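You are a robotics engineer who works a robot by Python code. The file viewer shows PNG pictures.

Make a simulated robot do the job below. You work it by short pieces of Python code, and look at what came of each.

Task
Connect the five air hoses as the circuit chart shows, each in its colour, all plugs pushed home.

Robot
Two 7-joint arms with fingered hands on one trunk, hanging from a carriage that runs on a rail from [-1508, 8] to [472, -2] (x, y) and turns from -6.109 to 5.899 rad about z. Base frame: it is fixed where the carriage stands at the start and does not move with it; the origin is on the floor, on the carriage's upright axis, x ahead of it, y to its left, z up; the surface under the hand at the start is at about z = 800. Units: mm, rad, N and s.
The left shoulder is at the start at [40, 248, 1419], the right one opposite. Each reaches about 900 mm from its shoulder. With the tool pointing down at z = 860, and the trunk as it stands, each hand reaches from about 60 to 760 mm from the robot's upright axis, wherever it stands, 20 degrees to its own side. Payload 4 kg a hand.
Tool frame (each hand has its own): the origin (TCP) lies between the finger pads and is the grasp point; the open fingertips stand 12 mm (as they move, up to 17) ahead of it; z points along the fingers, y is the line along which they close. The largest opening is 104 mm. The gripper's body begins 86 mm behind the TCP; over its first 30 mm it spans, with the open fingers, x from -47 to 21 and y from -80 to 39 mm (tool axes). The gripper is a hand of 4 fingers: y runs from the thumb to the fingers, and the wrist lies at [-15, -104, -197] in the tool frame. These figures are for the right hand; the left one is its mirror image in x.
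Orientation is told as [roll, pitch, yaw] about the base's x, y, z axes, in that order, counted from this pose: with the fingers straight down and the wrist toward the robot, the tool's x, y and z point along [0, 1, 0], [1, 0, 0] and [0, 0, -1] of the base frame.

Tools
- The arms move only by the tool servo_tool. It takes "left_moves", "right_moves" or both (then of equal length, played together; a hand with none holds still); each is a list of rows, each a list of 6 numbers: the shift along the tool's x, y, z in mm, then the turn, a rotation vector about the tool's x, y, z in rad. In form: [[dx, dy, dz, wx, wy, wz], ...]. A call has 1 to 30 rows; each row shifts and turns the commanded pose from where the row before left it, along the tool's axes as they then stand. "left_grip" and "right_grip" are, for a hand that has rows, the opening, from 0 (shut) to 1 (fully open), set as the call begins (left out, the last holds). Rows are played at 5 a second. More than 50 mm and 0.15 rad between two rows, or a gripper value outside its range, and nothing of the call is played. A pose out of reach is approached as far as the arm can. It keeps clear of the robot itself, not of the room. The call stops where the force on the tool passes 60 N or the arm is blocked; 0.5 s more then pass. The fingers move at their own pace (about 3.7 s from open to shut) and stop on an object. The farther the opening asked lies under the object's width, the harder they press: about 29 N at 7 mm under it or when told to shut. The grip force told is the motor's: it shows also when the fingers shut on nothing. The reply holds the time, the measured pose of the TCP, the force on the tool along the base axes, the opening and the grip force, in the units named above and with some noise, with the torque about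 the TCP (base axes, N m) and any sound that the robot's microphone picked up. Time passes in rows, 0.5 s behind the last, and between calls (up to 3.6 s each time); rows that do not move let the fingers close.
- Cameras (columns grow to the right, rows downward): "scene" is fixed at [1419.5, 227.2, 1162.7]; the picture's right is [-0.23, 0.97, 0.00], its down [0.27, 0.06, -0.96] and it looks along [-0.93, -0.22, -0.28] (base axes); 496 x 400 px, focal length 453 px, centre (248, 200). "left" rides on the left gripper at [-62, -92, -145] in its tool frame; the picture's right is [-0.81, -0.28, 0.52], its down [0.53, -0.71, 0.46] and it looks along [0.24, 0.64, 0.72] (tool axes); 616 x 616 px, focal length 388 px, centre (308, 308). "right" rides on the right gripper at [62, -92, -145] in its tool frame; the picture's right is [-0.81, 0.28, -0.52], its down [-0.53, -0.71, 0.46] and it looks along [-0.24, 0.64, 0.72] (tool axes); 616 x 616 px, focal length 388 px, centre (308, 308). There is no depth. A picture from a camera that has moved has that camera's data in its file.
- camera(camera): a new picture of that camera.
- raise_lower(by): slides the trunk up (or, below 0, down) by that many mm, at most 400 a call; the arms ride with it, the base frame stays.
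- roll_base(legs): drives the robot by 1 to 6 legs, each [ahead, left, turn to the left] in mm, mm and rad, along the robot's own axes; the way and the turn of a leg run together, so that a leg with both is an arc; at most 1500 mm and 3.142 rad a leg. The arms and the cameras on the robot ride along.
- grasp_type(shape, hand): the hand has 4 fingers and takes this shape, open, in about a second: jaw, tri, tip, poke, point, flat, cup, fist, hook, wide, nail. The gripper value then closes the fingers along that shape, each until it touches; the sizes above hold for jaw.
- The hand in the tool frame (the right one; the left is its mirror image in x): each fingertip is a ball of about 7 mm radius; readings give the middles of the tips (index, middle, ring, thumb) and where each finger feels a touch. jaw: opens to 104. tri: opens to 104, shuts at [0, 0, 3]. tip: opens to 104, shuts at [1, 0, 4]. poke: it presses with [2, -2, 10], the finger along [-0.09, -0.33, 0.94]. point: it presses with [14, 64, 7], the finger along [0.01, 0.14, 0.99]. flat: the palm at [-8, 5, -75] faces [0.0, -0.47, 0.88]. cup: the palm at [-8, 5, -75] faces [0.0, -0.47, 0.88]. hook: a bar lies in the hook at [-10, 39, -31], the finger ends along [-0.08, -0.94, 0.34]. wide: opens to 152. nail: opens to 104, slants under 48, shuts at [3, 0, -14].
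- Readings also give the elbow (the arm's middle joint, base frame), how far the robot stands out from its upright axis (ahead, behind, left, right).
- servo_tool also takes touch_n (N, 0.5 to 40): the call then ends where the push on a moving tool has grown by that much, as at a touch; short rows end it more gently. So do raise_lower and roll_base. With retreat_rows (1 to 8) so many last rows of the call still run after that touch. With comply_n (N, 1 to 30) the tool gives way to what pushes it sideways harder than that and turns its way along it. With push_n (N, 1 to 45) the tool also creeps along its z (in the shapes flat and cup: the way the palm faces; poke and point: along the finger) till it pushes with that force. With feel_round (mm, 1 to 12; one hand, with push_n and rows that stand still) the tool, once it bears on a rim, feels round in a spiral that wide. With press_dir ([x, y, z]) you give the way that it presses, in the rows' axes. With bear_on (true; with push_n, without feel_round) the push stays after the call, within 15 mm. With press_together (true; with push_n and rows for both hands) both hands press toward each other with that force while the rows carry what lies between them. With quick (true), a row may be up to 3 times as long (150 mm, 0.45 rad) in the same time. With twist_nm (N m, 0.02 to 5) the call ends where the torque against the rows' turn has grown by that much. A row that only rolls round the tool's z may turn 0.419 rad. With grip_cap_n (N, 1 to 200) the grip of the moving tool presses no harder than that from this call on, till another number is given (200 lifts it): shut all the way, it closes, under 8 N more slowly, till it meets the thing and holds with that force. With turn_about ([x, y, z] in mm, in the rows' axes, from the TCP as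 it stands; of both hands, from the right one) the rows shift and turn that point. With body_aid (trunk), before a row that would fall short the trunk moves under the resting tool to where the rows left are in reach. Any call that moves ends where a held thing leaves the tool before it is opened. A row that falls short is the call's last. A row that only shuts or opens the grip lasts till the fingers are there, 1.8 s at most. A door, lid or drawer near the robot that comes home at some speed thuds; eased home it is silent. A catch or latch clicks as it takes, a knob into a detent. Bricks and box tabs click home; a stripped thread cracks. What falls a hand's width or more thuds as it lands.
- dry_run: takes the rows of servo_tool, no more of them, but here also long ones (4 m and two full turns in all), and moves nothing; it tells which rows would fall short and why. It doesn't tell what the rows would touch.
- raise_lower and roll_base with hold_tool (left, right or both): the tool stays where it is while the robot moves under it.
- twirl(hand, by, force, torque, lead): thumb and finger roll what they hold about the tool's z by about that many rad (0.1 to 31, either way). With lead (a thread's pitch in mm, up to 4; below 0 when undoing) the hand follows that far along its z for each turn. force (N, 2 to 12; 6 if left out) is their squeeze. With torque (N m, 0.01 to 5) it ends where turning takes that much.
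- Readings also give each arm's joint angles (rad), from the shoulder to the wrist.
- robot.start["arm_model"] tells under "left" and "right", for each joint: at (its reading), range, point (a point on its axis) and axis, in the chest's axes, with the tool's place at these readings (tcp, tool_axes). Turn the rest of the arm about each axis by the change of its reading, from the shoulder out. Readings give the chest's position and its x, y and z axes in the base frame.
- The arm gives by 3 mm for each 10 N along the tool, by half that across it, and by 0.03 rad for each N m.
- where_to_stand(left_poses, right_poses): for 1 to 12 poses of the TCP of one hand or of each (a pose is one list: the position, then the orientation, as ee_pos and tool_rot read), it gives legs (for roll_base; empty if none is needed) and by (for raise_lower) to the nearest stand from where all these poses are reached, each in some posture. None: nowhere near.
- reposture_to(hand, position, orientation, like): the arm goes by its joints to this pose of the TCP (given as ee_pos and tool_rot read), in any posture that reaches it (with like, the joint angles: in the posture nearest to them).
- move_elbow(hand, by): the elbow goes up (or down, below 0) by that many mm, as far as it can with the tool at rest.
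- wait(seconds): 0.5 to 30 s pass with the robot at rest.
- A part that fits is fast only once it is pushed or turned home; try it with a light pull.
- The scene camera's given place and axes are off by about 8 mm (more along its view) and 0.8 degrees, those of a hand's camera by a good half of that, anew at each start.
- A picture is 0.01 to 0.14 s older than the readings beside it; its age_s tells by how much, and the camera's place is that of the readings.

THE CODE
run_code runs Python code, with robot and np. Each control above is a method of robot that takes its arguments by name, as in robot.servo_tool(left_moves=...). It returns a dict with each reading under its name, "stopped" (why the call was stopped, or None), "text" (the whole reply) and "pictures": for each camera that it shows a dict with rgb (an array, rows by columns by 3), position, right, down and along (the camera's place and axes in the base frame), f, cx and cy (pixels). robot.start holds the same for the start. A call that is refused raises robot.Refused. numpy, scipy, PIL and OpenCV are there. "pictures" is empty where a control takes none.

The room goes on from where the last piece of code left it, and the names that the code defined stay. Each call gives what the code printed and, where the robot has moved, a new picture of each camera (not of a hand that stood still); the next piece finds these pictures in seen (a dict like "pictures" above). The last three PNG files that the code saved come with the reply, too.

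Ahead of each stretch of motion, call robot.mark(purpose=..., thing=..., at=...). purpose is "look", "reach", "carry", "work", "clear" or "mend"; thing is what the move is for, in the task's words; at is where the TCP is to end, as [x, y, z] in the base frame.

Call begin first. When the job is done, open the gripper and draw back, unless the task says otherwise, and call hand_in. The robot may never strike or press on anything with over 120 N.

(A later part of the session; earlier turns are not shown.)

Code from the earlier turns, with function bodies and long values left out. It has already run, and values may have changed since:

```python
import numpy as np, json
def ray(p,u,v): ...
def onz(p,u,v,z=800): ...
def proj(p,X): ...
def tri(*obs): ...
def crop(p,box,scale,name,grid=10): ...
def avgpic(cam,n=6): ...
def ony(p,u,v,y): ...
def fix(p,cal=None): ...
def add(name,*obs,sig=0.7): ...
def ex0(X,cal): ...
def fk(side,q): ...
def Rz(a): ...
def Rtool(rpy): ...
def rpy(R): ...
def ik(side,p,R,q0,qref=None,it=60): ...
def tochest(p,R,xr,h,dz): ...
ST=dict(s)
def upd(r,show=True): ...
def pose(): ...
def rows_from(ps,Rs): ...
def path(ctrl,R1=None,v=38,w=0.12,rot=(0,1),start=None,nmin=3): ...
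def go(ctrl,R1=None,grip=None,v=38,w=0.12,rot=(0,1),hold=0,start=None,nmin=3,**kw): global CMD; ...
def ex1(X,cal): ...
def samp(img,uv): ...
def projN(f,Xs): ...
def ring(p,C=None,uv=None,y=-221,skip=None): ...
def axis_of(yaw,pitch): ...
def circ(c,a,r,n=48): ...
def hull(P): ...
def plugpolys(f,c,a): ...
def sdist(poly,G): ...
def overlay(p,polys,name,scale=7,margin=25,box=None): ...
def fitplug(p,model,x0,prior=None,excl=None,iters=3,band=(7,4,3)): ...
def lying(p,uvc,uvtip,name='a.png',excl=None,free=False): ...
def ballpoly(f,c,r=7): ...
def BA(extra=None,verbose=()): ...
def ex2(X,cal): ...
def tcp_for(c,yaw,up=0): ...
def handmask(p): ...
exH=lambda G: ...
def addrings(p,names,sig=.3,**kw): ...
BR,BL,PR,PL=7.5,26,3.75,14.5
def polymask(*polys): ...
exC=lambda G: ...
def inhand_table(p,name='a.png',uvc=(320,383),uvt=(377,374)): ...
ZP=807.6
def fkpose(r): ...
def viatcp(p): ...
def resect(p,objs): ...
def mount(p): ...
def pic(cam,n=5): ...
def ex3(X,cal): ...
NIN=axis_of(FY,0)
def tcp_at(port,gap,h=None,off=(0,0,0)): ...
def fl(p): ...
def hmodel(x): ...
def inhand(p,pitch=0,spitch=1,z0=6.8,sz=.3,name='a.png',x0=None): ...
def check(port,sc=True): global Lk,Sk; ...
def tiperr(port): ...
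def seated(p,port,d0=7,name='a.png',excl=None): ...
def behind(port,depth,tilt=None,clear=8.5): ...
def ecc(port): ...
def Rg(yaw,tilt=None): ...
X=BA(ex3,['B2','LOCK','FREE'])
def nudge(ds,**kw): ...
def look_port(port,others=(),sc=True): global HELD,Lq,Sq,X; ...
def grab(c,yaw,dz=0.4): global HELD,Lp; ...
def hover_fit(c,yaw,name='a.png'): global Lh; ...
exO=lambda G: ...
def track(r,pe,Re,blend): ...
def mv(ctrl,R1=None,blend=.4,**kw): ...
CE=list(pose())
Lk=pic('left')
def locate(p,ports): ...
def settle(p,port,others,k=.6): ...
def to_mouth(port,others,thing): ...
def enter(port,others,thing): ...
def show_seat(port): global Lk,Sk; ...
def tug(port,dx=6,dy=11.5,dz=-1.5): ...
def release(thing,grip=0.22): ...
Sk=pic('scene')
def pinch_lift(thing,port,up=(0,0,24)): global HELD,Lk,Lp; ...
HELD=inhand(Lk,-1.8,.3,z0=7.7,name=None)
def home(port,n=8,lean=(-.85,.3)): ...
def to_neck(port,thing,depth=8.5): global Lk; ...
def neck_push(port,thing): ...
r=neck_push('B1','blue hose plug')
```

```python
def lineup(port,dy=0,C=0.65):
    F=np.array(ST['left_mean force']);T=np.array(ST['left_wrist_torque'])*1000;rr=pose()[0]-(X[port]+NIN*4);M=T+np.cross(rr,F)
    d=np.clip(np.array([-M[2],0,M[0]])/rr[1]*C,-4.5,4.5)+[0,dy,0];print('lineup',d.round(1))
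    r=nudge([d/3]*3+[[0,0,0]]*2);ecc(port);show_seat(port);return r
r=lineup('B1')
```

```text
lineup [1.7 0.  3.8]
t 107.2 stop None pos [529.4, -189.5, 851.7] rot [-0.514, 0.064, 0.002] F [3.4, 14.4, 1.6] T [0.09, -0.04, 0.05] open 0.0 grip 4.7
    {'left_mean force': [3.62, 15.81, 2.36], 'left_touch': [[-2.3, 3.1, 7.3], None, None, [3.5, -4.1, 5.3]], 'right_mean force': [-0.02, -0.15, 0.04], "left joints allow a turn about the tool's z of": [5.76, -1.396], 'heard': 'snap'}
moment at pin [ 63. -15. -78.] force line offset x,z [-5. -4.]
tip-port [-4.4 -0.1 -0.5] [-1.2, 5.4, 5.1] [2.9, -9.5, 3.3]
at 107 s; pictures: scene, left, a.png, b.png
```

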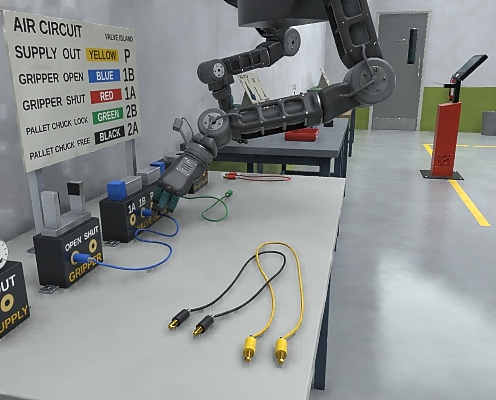

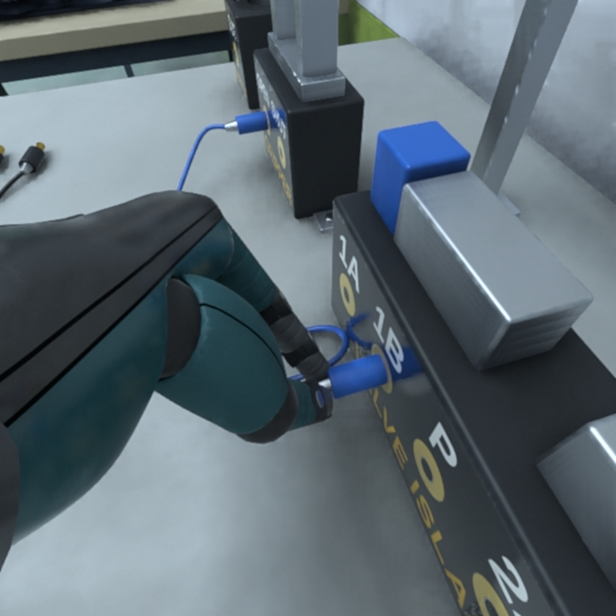

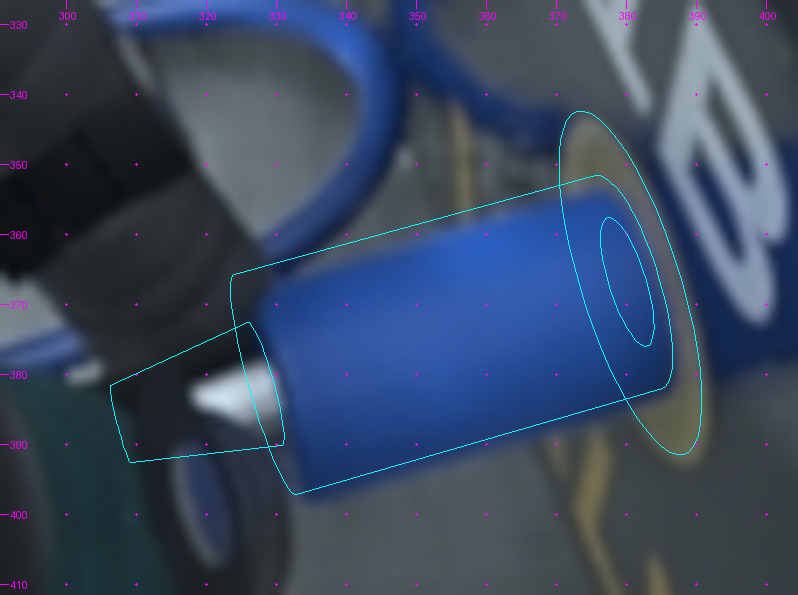

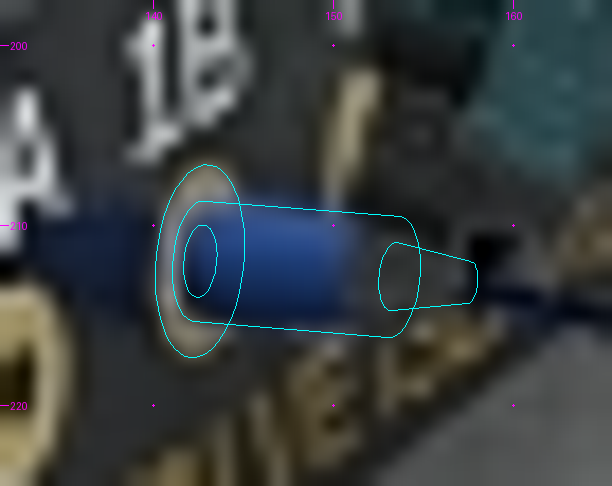

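```python
r=tug('B1',3.9,14,-4.5)
print(onz(fix(Sk),228.6,193,ZP),ST['robot x, y, heading'])
```

```text
t 108.5 stop None pos [530.5, -185.6, 849.8] rot [-0.529, 0.064, -0.002] F [0.3, -1.5, 3.1] T [0.0, 0.0, 0.01] open 0.0 grip 5.5
    {'left_mean force': [1.15, -1.09, 3.15], 'left_touch': [[-0.9, 1.3, 5.9], None, None, [2.1, -4.9, 4.7]], 'right_mean force': [0.09, 0.04, 0.27], "left joints allow a turn about the tool's z of": [5.585, -1.571]}
tip-port [-3.4  3.7 -1.9] [-1.2, 5.7, 4.0] [0.2, -9.9, 3.3]
[ 210.417 -115.3    807.6  ] [86.9, -1.4, -0.893]
at 109 s; pictures: scene, right, left, a.png, b.png
```

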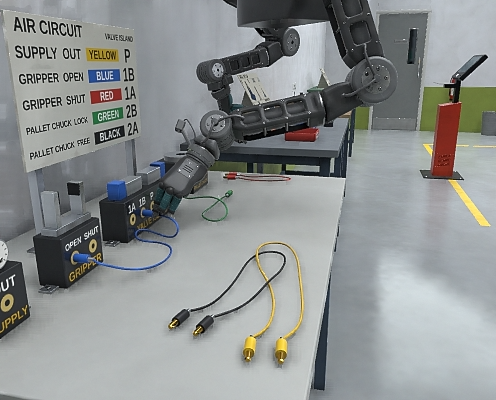

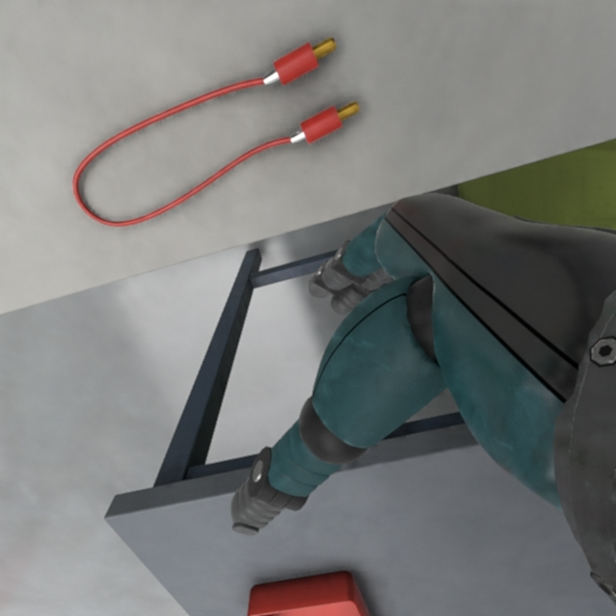

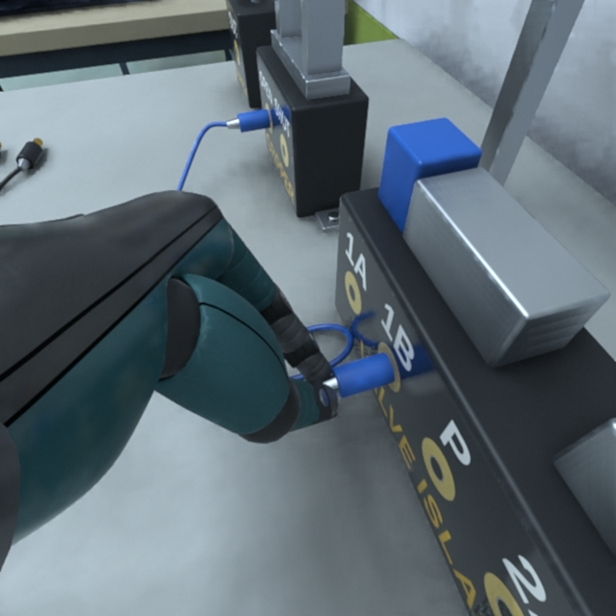

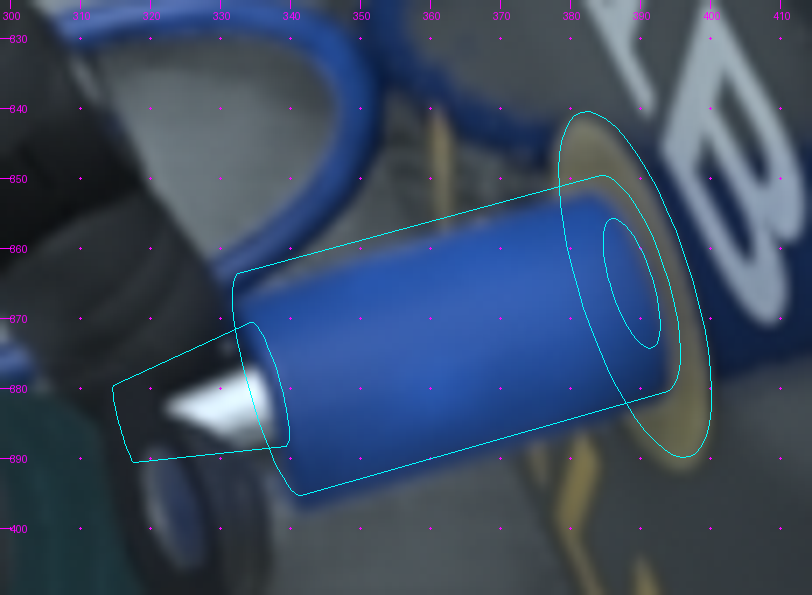

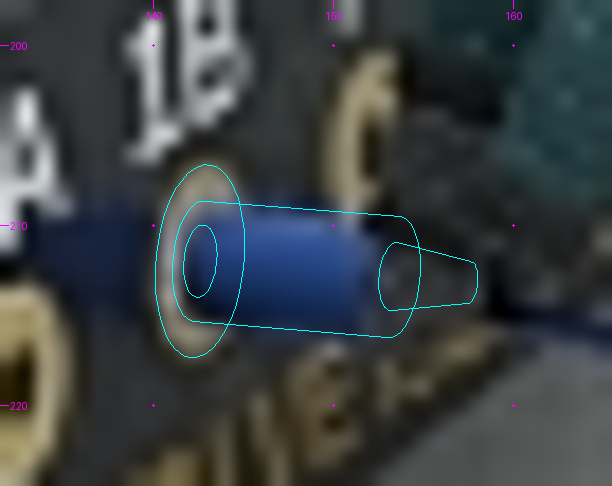

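```python
def rail(d):
    global CE
    h=ST['robot x, y, heading'][2];p0,R0_=pose()
    r=upd(robot.roll_base(legs=[[float(d*np.cos(h)),float(-d*np.sin(h)),0.0]]));print(r['robot x, y, heading'],r['right_ee_pos'],r['right_elbow'])
    p,R=pose();CE=[CE[0]+p-p0,R@R0_.T@CE[1]]
    if r['stopped']: CE=[p,R];raise RuntimeError(r['stopped'])
r=release('blue hose plug',0.25)
g2=(np.array([211,-115,ZP]),np.radians(-92))
p,R=tcp_for(*g2,14)
robot.mark(purpose='reach',thing='green hose plug',at=fl(p-[0,0,13]))
r=mv([CE[0]+[0,15,60],[p[0]+190,p[1],915]],R,v=35,w=.14,rot=(.2,1))
rail(-190)
r=mv([p],R,v=25)
g2=hover_fit(*g2)
```

```text
t 109.7 stop None pos [531.5, -184.2, 847.8] rot [-0.526, 0.066, -0.003] F [-0.1, 1.0, 1.1] T [0.04, 0.02, -0.01] open 27.1 grip 0.0
    {'left_mean force': [0.47, -0.64, 0.97], 'right_mean force': [0.16, -0.09, -0.06], "left joints allow a turn about the tool's z of": [5.585, -1.571]}
t 113.2 stop None pos [405.1, -116.3, 915.8] rot [-0.528, 0.055, -1.607] F [0.2, -0.1, -0.6] T [0.01, -0.02, 0.03] open 27.2 grip 0.1
    {"left joints allow a turn about the tool's z of": [0.0, 0.0]}
    off [ 0.4 -0.5  0.8] [-0.34  0.26 -0.06] rows 15 elbow [588.2, 241.5, 1302.7] q [0.613, 1.21, -1.538, 1.974, 1.62, -0.319, -0.202]
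t 115.0 stop None pos [214.8, -115.7, 914.8] rot [-0.528, 0.057, -1.607] F [0.6, 0.0, 0.6] T [0.01, 0.01, -0.02] open 27.2 grip 0.1
[-97.8, 1.5, -0.888] [-297.0, -124.7, 963.0] [-503.6, -57.0, 1237.2]
t 116.6 stop None pos [215.7, -117.5, 824.3] rot [-0.528, 0.057, -1.608] F [-0.4, 0.7, -0.2] T [-0.03, -0.03, 0.02] open 27.2 grip 0.1
    {"left joints allow a turn about the tool's z of": [2.618, 0.0]}
    off [ 1.  -1.7 -0.2] [-0.22  0.26 -0.12] rows 6 elbow [373.7, 222.1, 1241.7] q [0.421, 1.014, -1.429, 1.669, 1.888, -0.304, -0.602]
plug [ 212.2 -117.2  807.6] yaw -92.6 rms 0.084
at 117 s; pictures: scene, right, left, a.png
```

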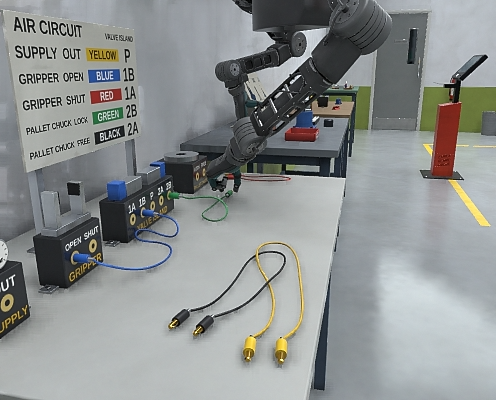

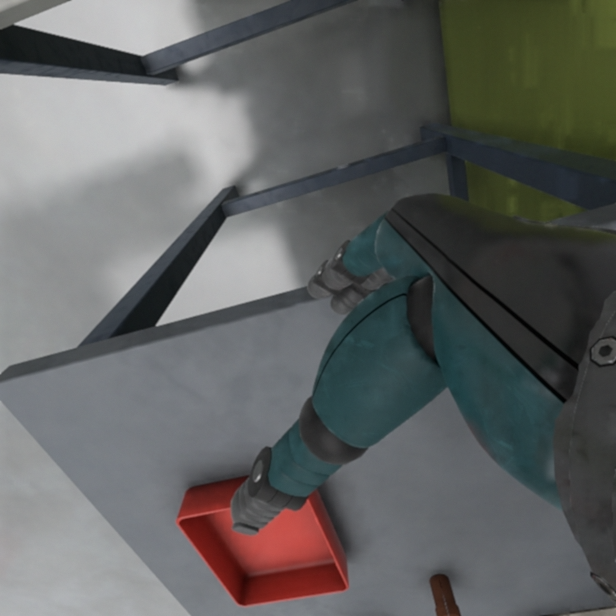

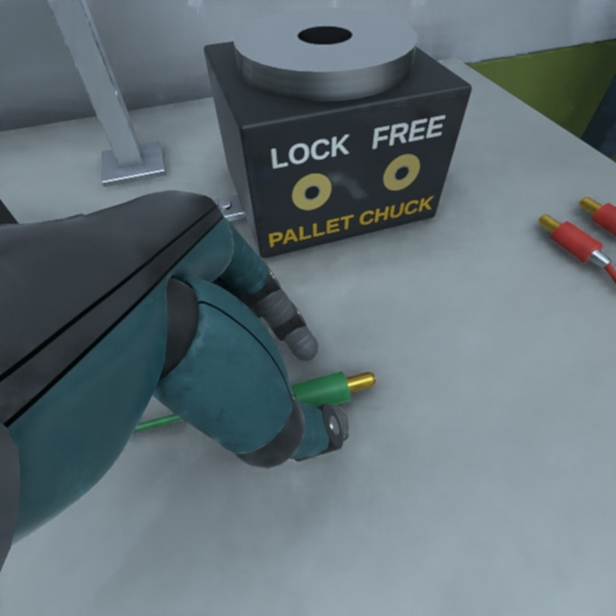

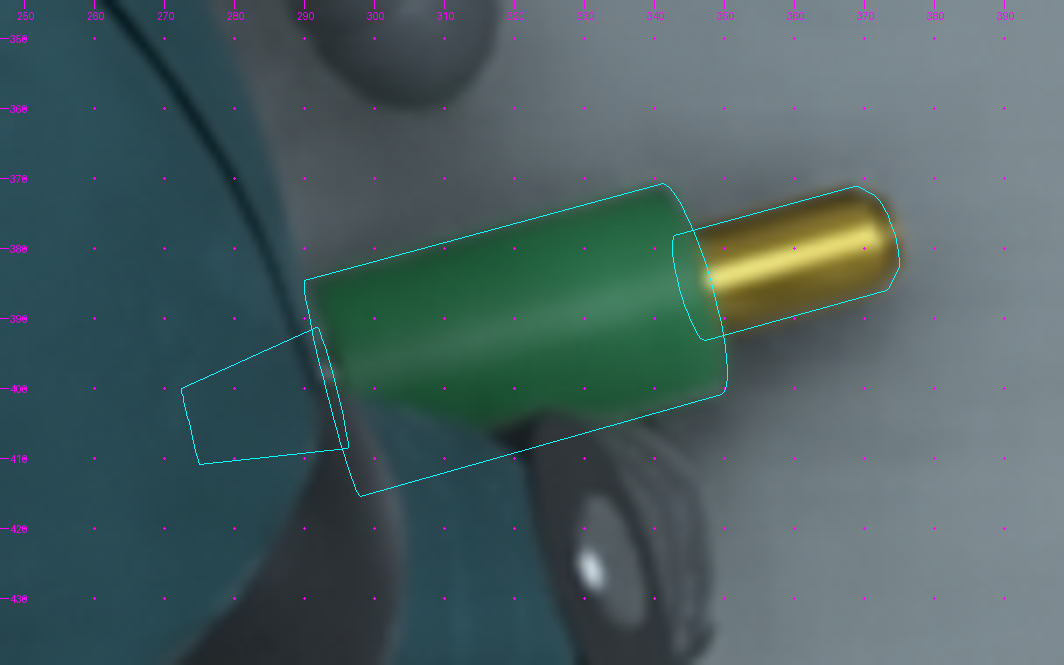

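```python
def down(g,dz=-0.5,grip=0.2):
    p,R=tcp_for(*g,dz);return mv([p],R,v=6,blend=.1,grip=grip)
down(g2);pinch_lift('green hose plug','LOCK')
```

```text
t 118.1 stop None pos [214.4, -119.7, 812.9] rot [-0.521, 0.059, -1.615] F [-0.9, 0.4, 4.3] T [-0.07, 0.03, -0.03] open 20.0 grip 0.1
    {'left_touch': [[3.7, 14.9, 10.9], None, None, None], "left joints allow a turn about the tool's z of": [2.618, 0.0]}
    off [-1.5 -1.7  2.9] [-0.13 -0.14  0.01] rows 5 elbow [368.1, 215.1, 1231.5] q [0.407, 0.979, -1.412, 1.621, 1.901, -0.316, -0.641]
t 119.2 stop None pos [215.2, -119.7, 811.5] rot [-0.521, 0.059, -1.613] F [0.4, 0.3, 5.0] T [0.0, -0.01, 0.0] open 9.7 grip 10.8
    {'left_mean force': [-0.18, -0.36, 4.89], 'left_touch': [[-0.4, 5.7, 4.6], None, None, [0.4, -9.2, 4.0]], 'right_mean force': [-0.32, -0.31, 0.03], "left joints allow a turn about the tool's z of": [2.618, 0.0]}
    [[-1.0, 8.9, 4.4], [8.5, -4.0, -51.6], [25.3, -6.3, -60.2], [0.1, -14.1, 2.8]]
plug [ 212.  -116.6  807.6] yaw -92.9 rms 0.102
in hand [-0.86 -2.71  5.18] [-0.867 -0.009  0.498]
t 120.8 stop None pos [216.9, -118.1, 835.9] rot [-0.52, 0.059, -1.613] F [-0.3, 0.8, -0.4] T [-0.01, -0.01, 0.0] open 9.6 grip 5.2
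    {'left_touch': [[0.5, 6.2, 4.7], None, None, [0.5, -7.7, 4.4]], "left joints allow a turn about the tool's z of": [2.793, 0.0]}
    off [1.1 0.1 1.6] [-0.12 -0.19  0.12] rows 6 elbow [383.7, 219.5, 1246.4] q [0.482, 1.035, -1.484, 1.705, 1.845, -0.295, -0.534]
[[-1.3, 10.5, 3.4], [7.7, -2.8, -56.3], [25.3, -3.9, -64.3], [0.1, -14.1, 2.8]]
in hand [-0.71 -2.4   5.22] yaw,pitch [-0.9 -0. ] tip [-24.5   -2.84  19.  ] rms 0.118
at 121 s; pictures: scene, left, c.png, a.png
```

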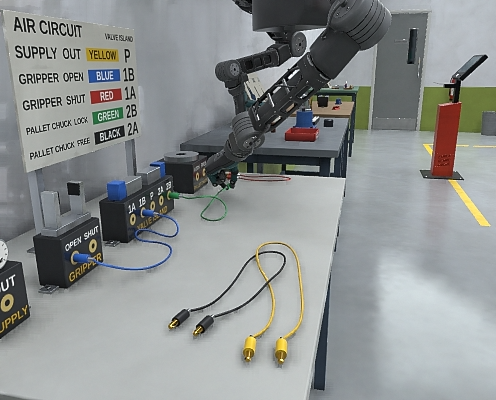

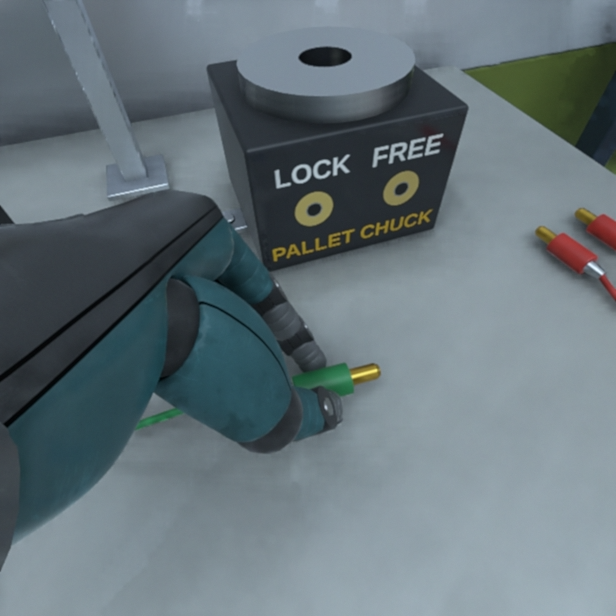

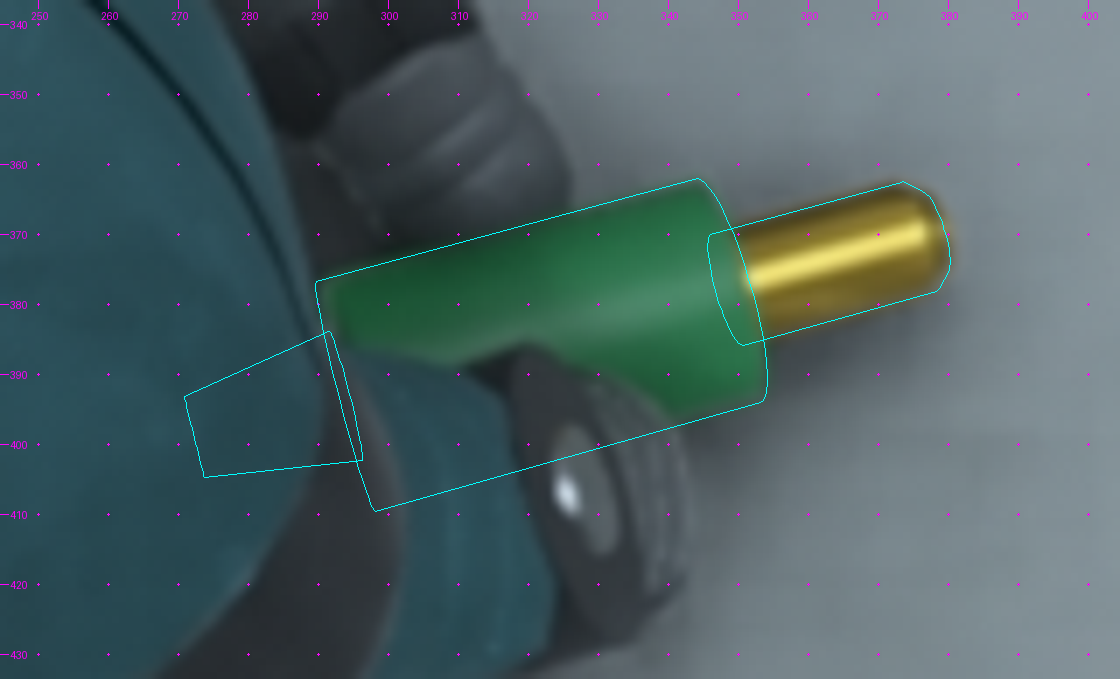

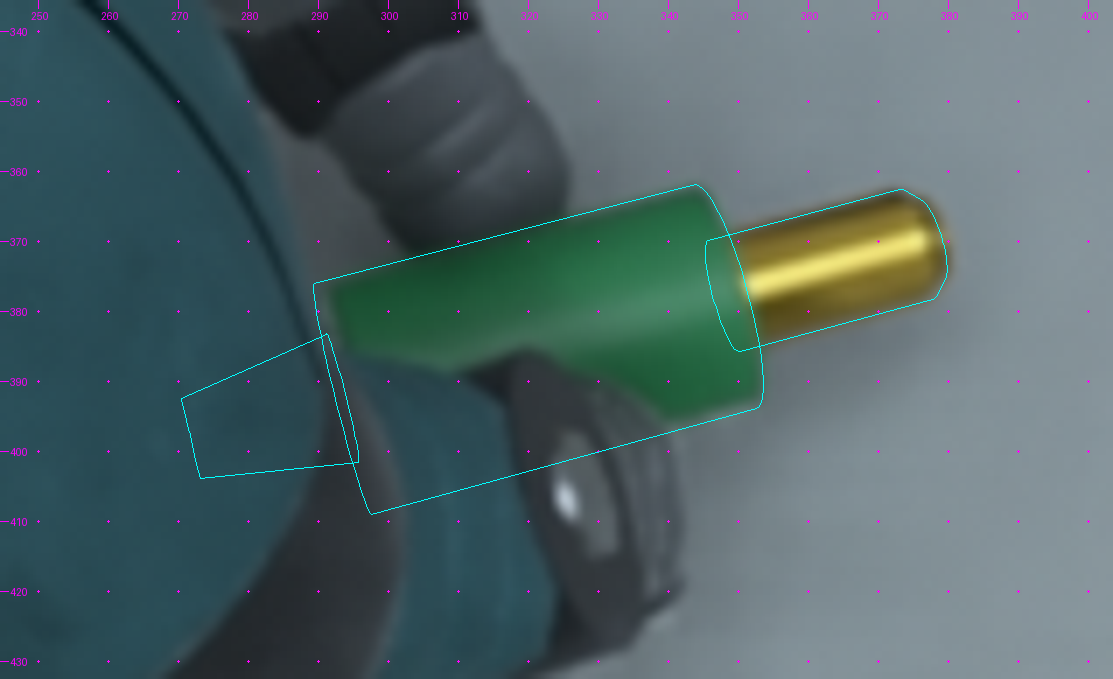

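```python
def inhand2(p,pitch=-.5,name=None):
    tp,tR=p['tool'];ym=(p['tips'][0][1]+p['tips'][3][1])/2+.35
    def model(x):
        c,a=hmodel(x);return tp+tR@c,tR@a
    x,e=fitplug(p,model,[-.5,ym,6.5,0,0],prior=lambda x:[(np.degrees(x[4])-pitch)*1.0,(x[0]*.577+x[2]-6.3)*.8,(x[1]-ym)*1.4]*6,excl=exC)
    if name: overlay(p,plugpolys(fix(p),*model(x)),name)
    c,a=hmodel(x);print('in hand',c.round(2),'yaw,pitch',np.degrees(x[3:]).round(1),'tip',(c+a*(BL/2+PL)).round(2),'rms',round(e,3));assert np.linalg.norm(c-[0,0,6])<6;return c,a
def look_port(port,others=()):
    global HELD,X,Lq,Sq
    Lq=pic('left');addrings(Lq,[port]+list(others));X=BA(ex3,[port])
    HELD=inhand2(Lq);tp,tR=pose();c,a=tp+tR@HELD[0],tR@HELD[1]
    overlay(Lq,plugpolys(fix(Lq),c,a)[:2]+(projN(fix(Lq),circ(X[port],NIN,12)),),'a.png',6,margin=12)
    Sq=pic('scene');overlay(Sq,plugpolys(fix(Sq),c,a)+(projN(fix(Sq),circ(X[port],NIN,12)),),'b.png',18,margin=8)
HELD=inhand2(Lk)
p,R=tcp_at('LOCK',25)
robot.mark(purpose='carry',thing='green hose plug',at=fl(p))
r=mv([p+[5,35,6],p],R,v=25,w=.11,rot=(0,.85))
look_port('LOCK',['FREE'])
```

```text
in hand [-0.4  -1.48  6.66] yaw,pitch [-1.1 -0.5] tip [-24.07  -1.98  20.65] rms 0.106
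t 125.9 stop None pos [180.2, -164.7, 849.7] rot [-0.533, 0.062, 0.013] F [0.5, -0.6, -0.9] T [0.0, 0.0, -0.01] open 9.9 grip 4.8
    {'left_touch': [[-0.3, 6.2, 5.5], None, None, [-0.2, -8.4, 5.0]], "left joints allow a turn about the tool's z of": [3.316, -1.396]}
    off [-1.1 -0.3 -0.1] [-0.04  0.04 -0.04] rows 18 elbow [299.0, 190.4, 1157.5] q [0.22, 0.691, -1.496, 1.916, 2.66, 1.426, -0.433]
LOCK [426.8 357. ] [-1.9  0.   1.6] (np.float64(12.18), 72, 0.07)
FREE [493.7 480.8] [-1.5  0.   1.2] (np.float64(12.21), 72, 0.08)
scene [ 8.1 -0.6 10.6] [-0.39 -0.36  0.02] sd [1.3 1.3 1.4] [0.06 0.07 0.14]
left [-3.1  2.3  4.2] [0.06 0.23 0.33] sd [0.4 0.5 0.5] [0.06 0.06 0.05]
right [ 3.1  4.3 -1. ] [ 0.36 -0.02 -0.26] sd [0.8 1.1 1. ] [0.13 0.12 0.11]
cost 43.9 known [[0.7, -0.0], [1.3, 0.2], [1.4, 1.7], [0.4, -0.2]] maxpic 2.4
LOCK [ 179.2 -221.1  844.3] [0.3 0.3 0.6] [[0.1, 0.2], [-0.1, -0.0], [0.1, -0.1], [-0.3, 0.1], [-0.2, 0.0]]
in hand [-0.81 -1.3   6.6 ] yaw,pitch [ 0.9 -0.5] tip [-24.51  -0.84  20.54] rms 0.128
at 126 s; pictures: scene, left, a.png, b.png
```

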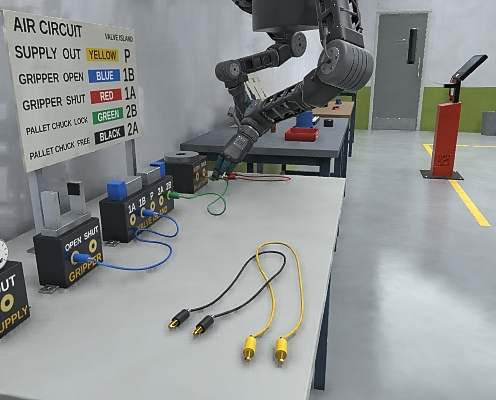

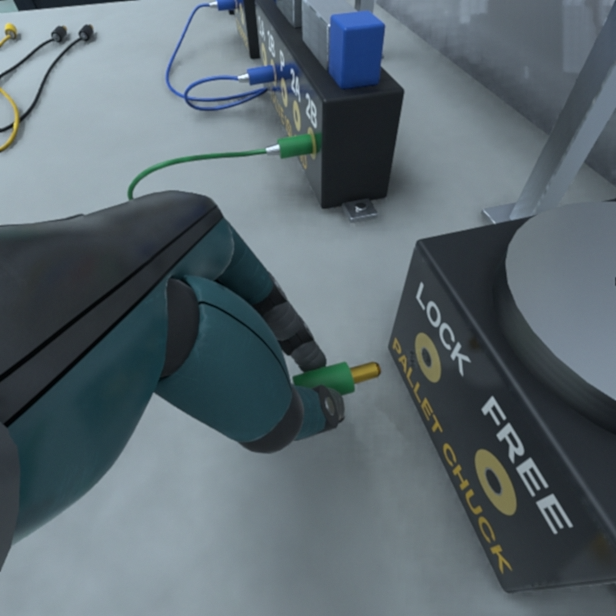

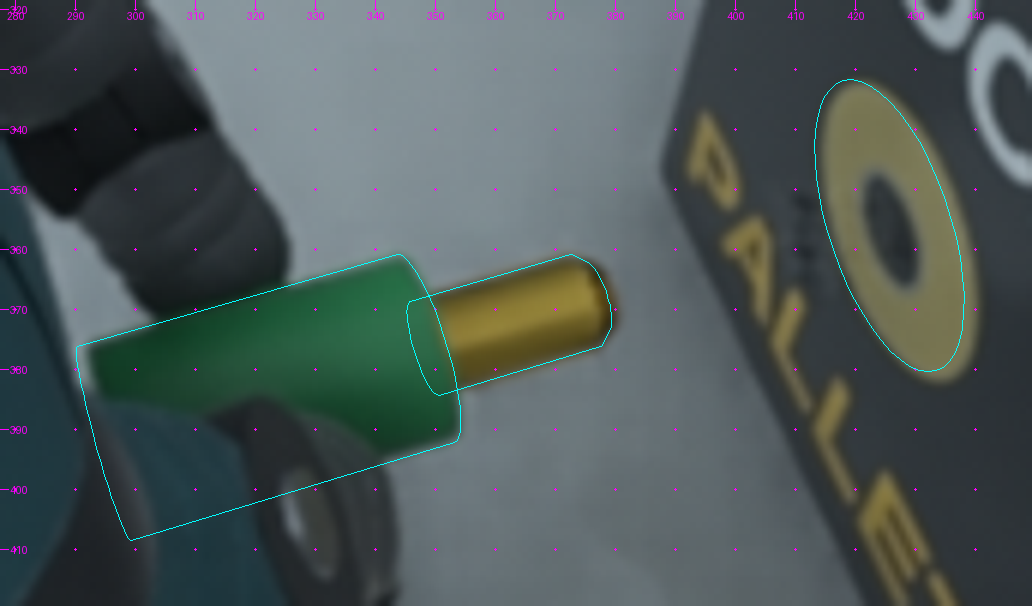

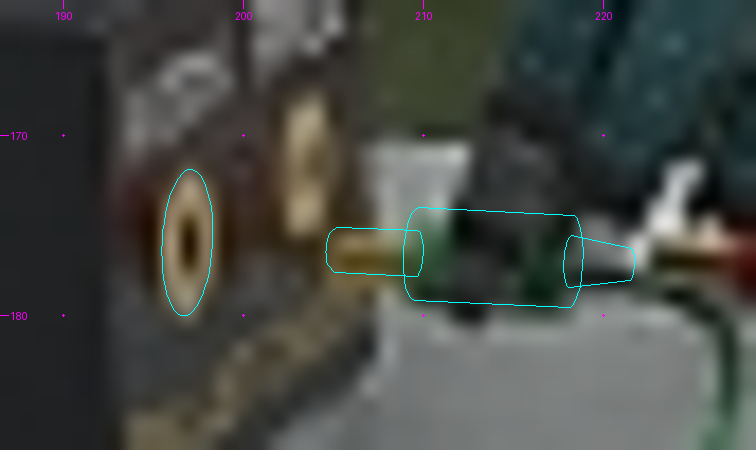

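```python
to_mouth('LOCK',['FREE'],'green hose plug')
```

```text
reading corr [ 0.8  0.4 -0. ] true tip-port [ 1.  25.3  0.2]
t 127.1 stop None pos [182.2, -185.6, 850.7] rot [-0.533, 0.061, -0.017] F [0.3, -0.9, -0.5] T [-0.01, 0.01, 0.0] open 9.9 grip 5.2
    {'left_touch': [[0.2, 5.8, 4.6], None, None, [0.4, -8.5, 4.7]], "left joints allow a turn about the tool's z of": [3.491, -1.396]}
    off [ 1.1 -0.   1.3] [-0.02  0.    0.25] rows 5 elbow [297.6, 178.3, 1152.7] q [0.248, 0.66, -1.484, 1.888, 2.684, 1.4, -0.476]
tip-port [1.26 3.99 1.26] tips [-1.3, 10.5, 3.4] [-0.7, -14.3, 3.2]
reading corr [-1.3 -0.3 -0.6] true tip-port [-0.1  3.7  0.7]
at 127 s; pictures: scene, left, a.png, b.png
```

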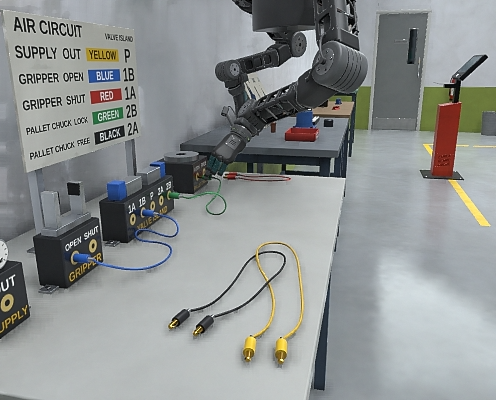

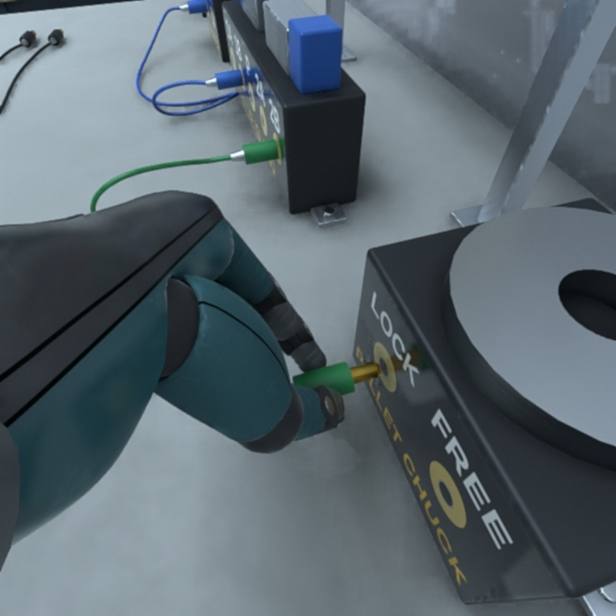

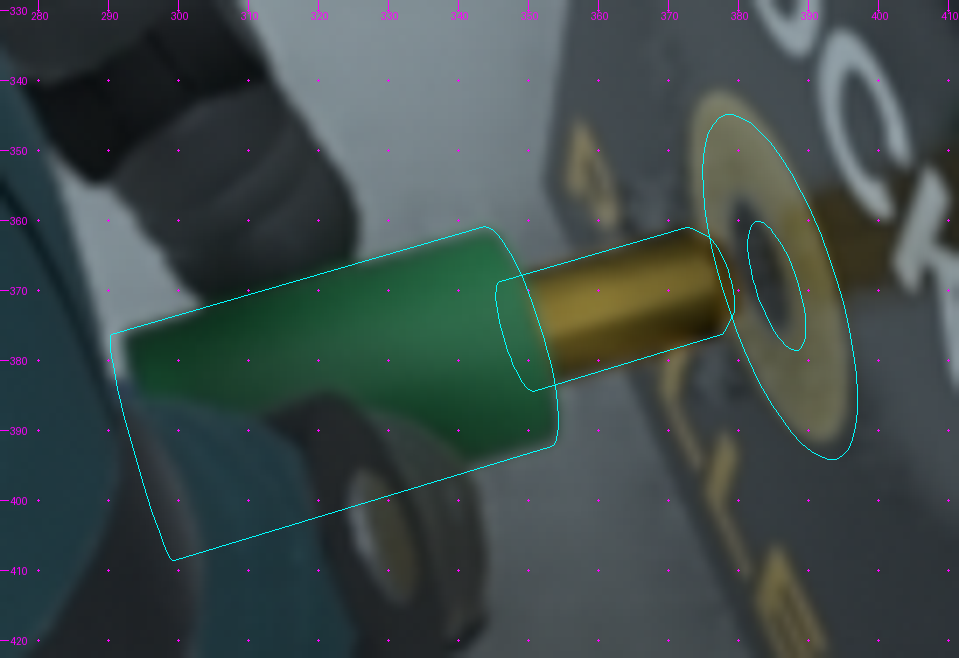

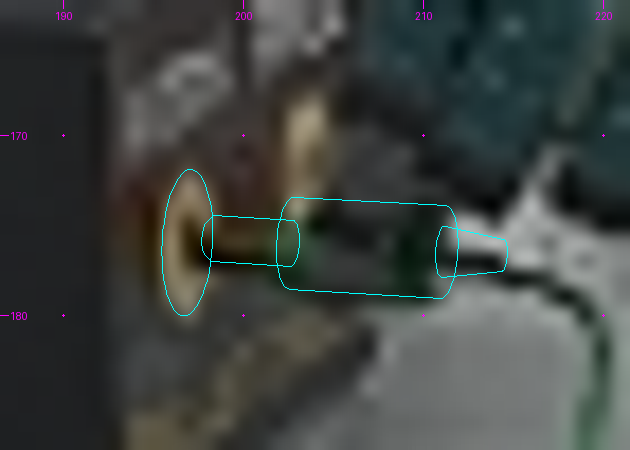

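```python
def home(port):
    r=nudge([[0,-2.3,0]]+[[-.5,-2.3,0]]*6+[[-.9,-2.3,.5]]+[[-1.1,0,.8]]*2+[[0,0,0]]*2,touch_n=22,grip_cap_n=16);ecc(port);show_seat(port);return r
r=enter('LOCK',['FREE'],'green hose plug')
if not r['stopped'] and tiperr('LOCK')[1]<-2.2: r=home('LOCK')
```

```text
t 128.4 stop None pos [181.7, -193.1, 848.2] rot [-0.531, 0.061, -0.018] F [0.7, 2.2, -1.0] T [0.0, 0.0, 0.01] open 9.9 grip 6.5
    {'left_touch': [[-0.3, 6.0, 5.1], None, None, [-0.1, -8.4, 5.5]], "left joints allow a turn about the tool's z of": [3.491, -1.396]}
tip-port [ 0.72 -3.5  -1.3 ] tips [-1.3, 10.5, 3.4] [0.2, -13.9, 3.1]
true [ 0.5 -3.6 -1.3]
t 131.0 stop None pos [179.4, -203.3, 849.3] rot [-0.521, 0.056, -0.013] F [5.9, 15.5, 3.4] T [0.06, -0.01, 0.17] open 10.5 grip 15.7
    {'left_mean force': [5.15, 15.63, 3.24], 'left_touch': [[-2.0, 8.0, 5.0], None, None, [3.9, -6.8, 2.8]], 'right_mean force': [-0.4, 0.09, 0.01], "left joints allow a turn about the tool's z of": [6.283, -1.396]}
moment at pin [52. 15. 60.] force line offset x,z [ 3.9 -3.3]
tip-port [ -1.4 -13.7  -0.5] [-3.7, 12.5, 3.8] [3.9, -10.4, 1.2]
at 131 s; pictures: scene, right, left, a.png, b.png
```

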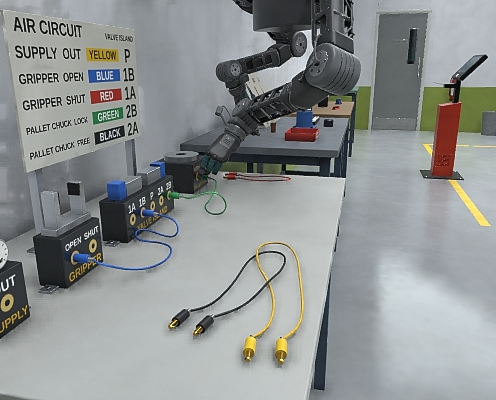

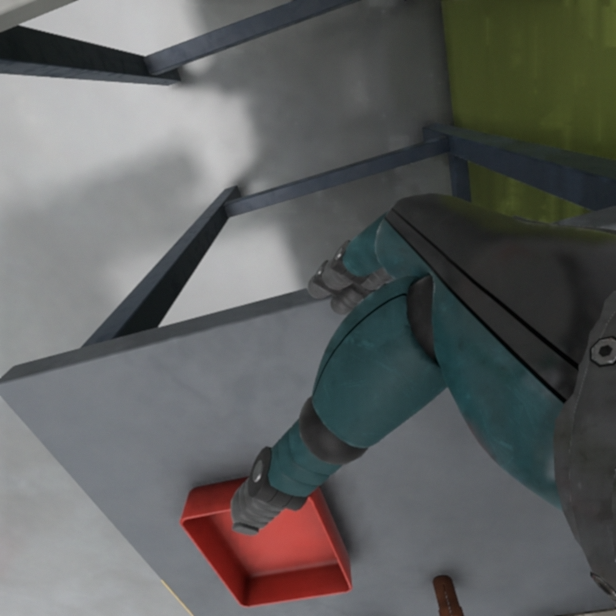

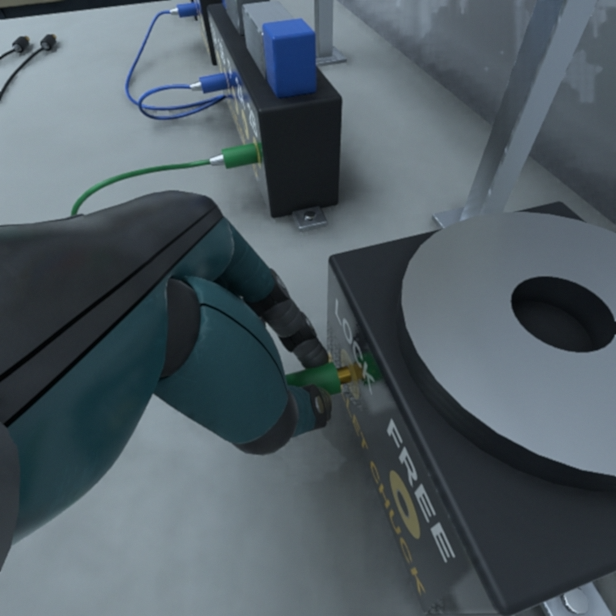

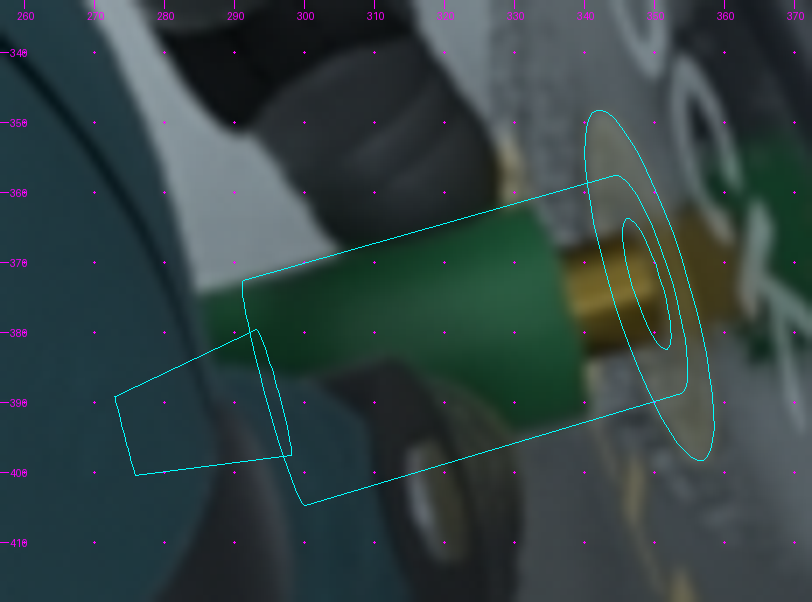

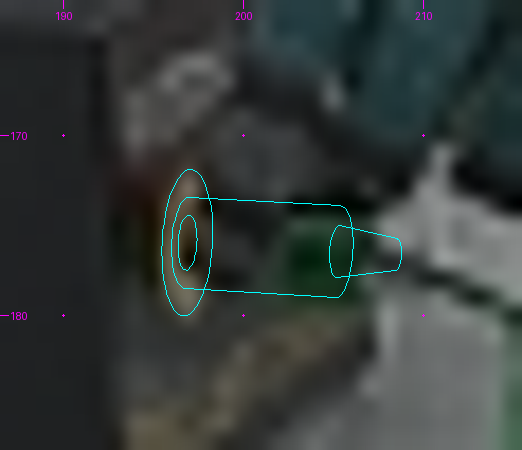

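```python
r=lineup('LOCK',dy=-0.6,C=0.85)
```

```text
lineup [-2.4 -0.6  2. ]
t 132.1 stop None pos [178.7, -205.3, 851.0] rot [-0.521, 0.054, -0.01] F [7.2, 14.0, 1.0] T [0.03, -0.03, 0.2] open 10.6 grip 16.0
    {'left_mean force': [7.15, 13.22, 1.3], 'left_touch': [[-2.0, 7.8, 5.2], None, None, [3.7, -4.5, 2.6]], 'right_mean force': [-0.56, 0.07, 0.19], "left joints allow a turn about the tool's z of": [6.283, -1.396]}
moment at pin [-33.  19.  51.] force line offset x,z [3.9 2.5]
tip-port [ -2.  -15.7   1.2] [-3.7, 12.5, 3.8] [2.7, -10.4, 0.9]
at 132 s; pictures: scene, a.png, b.png
```

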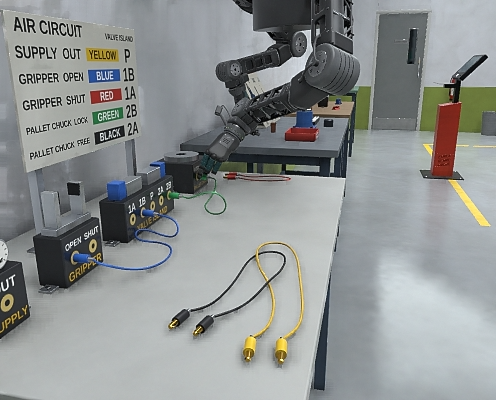

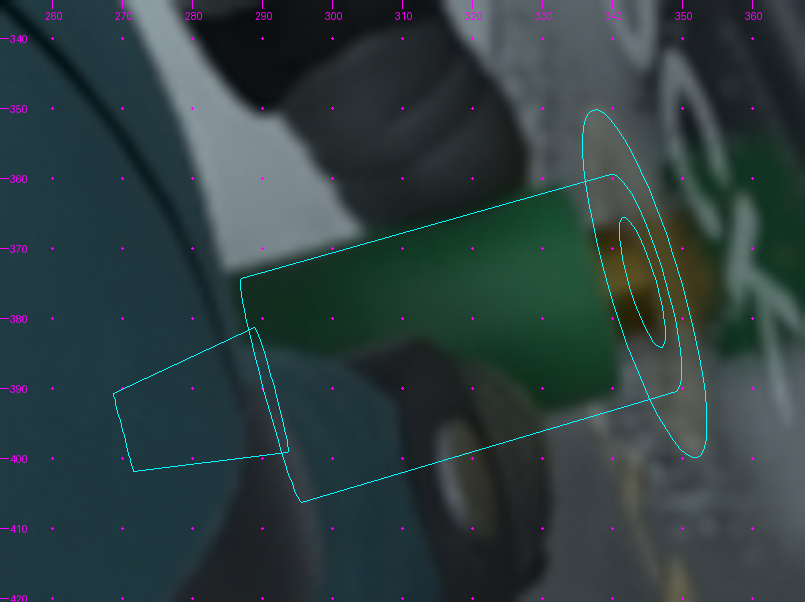

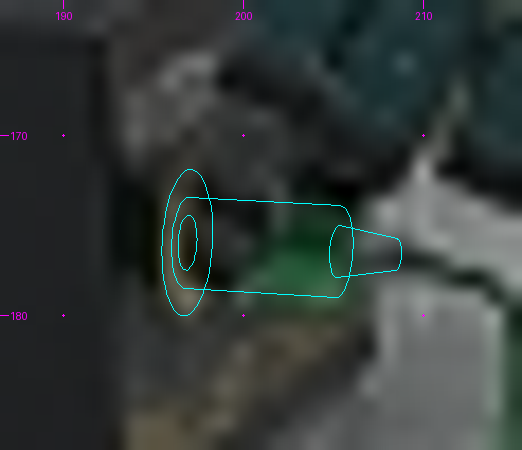

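```python
r=nudge([[-.3,-1.7,-.1]]*3+[[0,0,0]]*2);ecc('LOCK');show_seat('LOCK')
```

```text
t 133.2 stop None pos [178.7, -209.1, 852.1] rot [-0.521, 0.054, -0.01] F [8.2, 14.8, 2.5] T [0.08, -0.07, 0.19] open 10.5 grip 16.3
    {'left_mean force': [7.35, 14.94, 1.91], 'left_touch': [[-2.2, 9.3, 4.3], None, None, [3.8, -4.8, 2.6]], 'right_mean force': [0.32, -0.28, -0.1], "left joints allow a turn about the tool's z of": [6.283, -1.396], 'heard': 'snap'}
moment at pin [ -7. -11.  65.] force line offset x,z [4.3 0.4]
tip-port [ -2.  -19.5   2.3] [-3.7, 12.5, 3.8] [2.7, -10.4, 0.9]
at 133 s; pictures: scene, left, a.png, b.png
```

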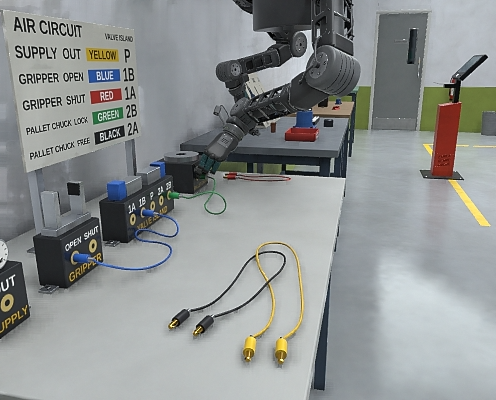

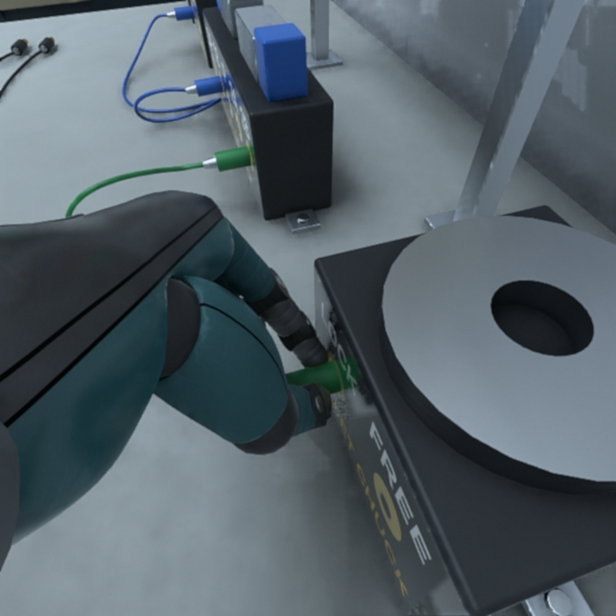

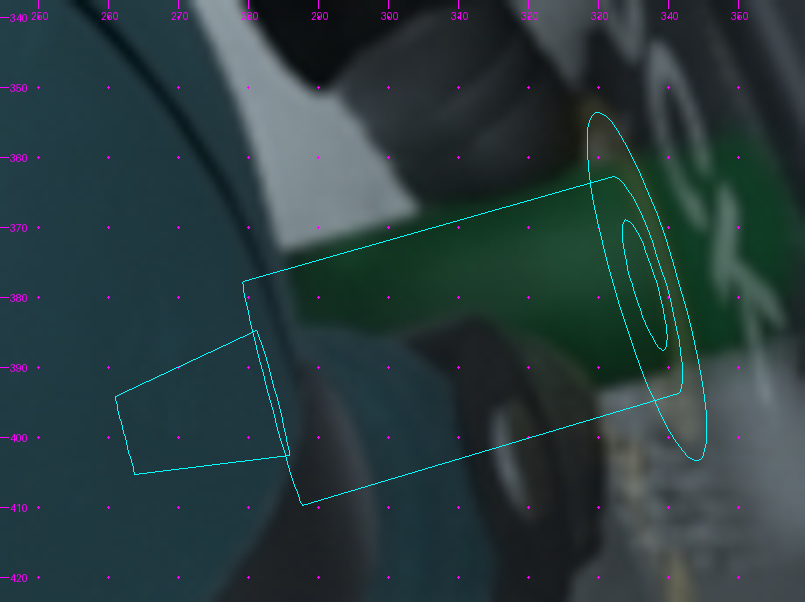

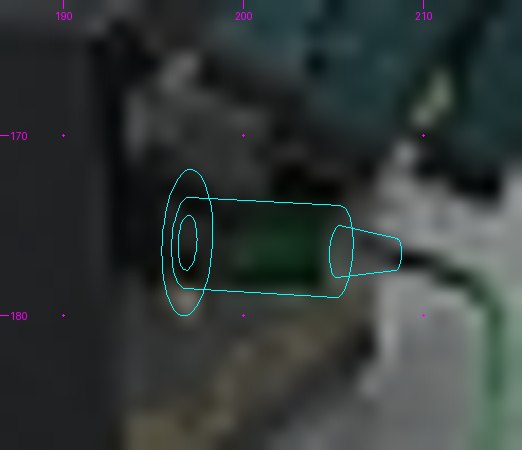

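```python
r=tug('LOCK',8.5,16,-1.5)
```

```text
t 134.5 stop None pos [179.6, -207.7, 851.7] rot [-0.542, 0.065, -0.025] F [0.0, -7.3, -0.7] T [-0.03, -0.01, 0.0] open 8.4 grip 16.3
    {'left_mean force': [0.46, -6.07, 0.68], 'left_touch': [[0.5, 5.9, 5.1], None, None, [2.9, -7.8, 3.9]], 'right_mean force': [-0.01, 0.17, -0.12], "left joints allow a turn about the tool's z of": [6.109, -1.396]}
tip-port [ -1.6 -18.1   2.5] [-1.1, 9.8, 3.1] [2.3, -11.4, 1.8]
at 135 s; pictures: scene, right, a.png, b.png
```

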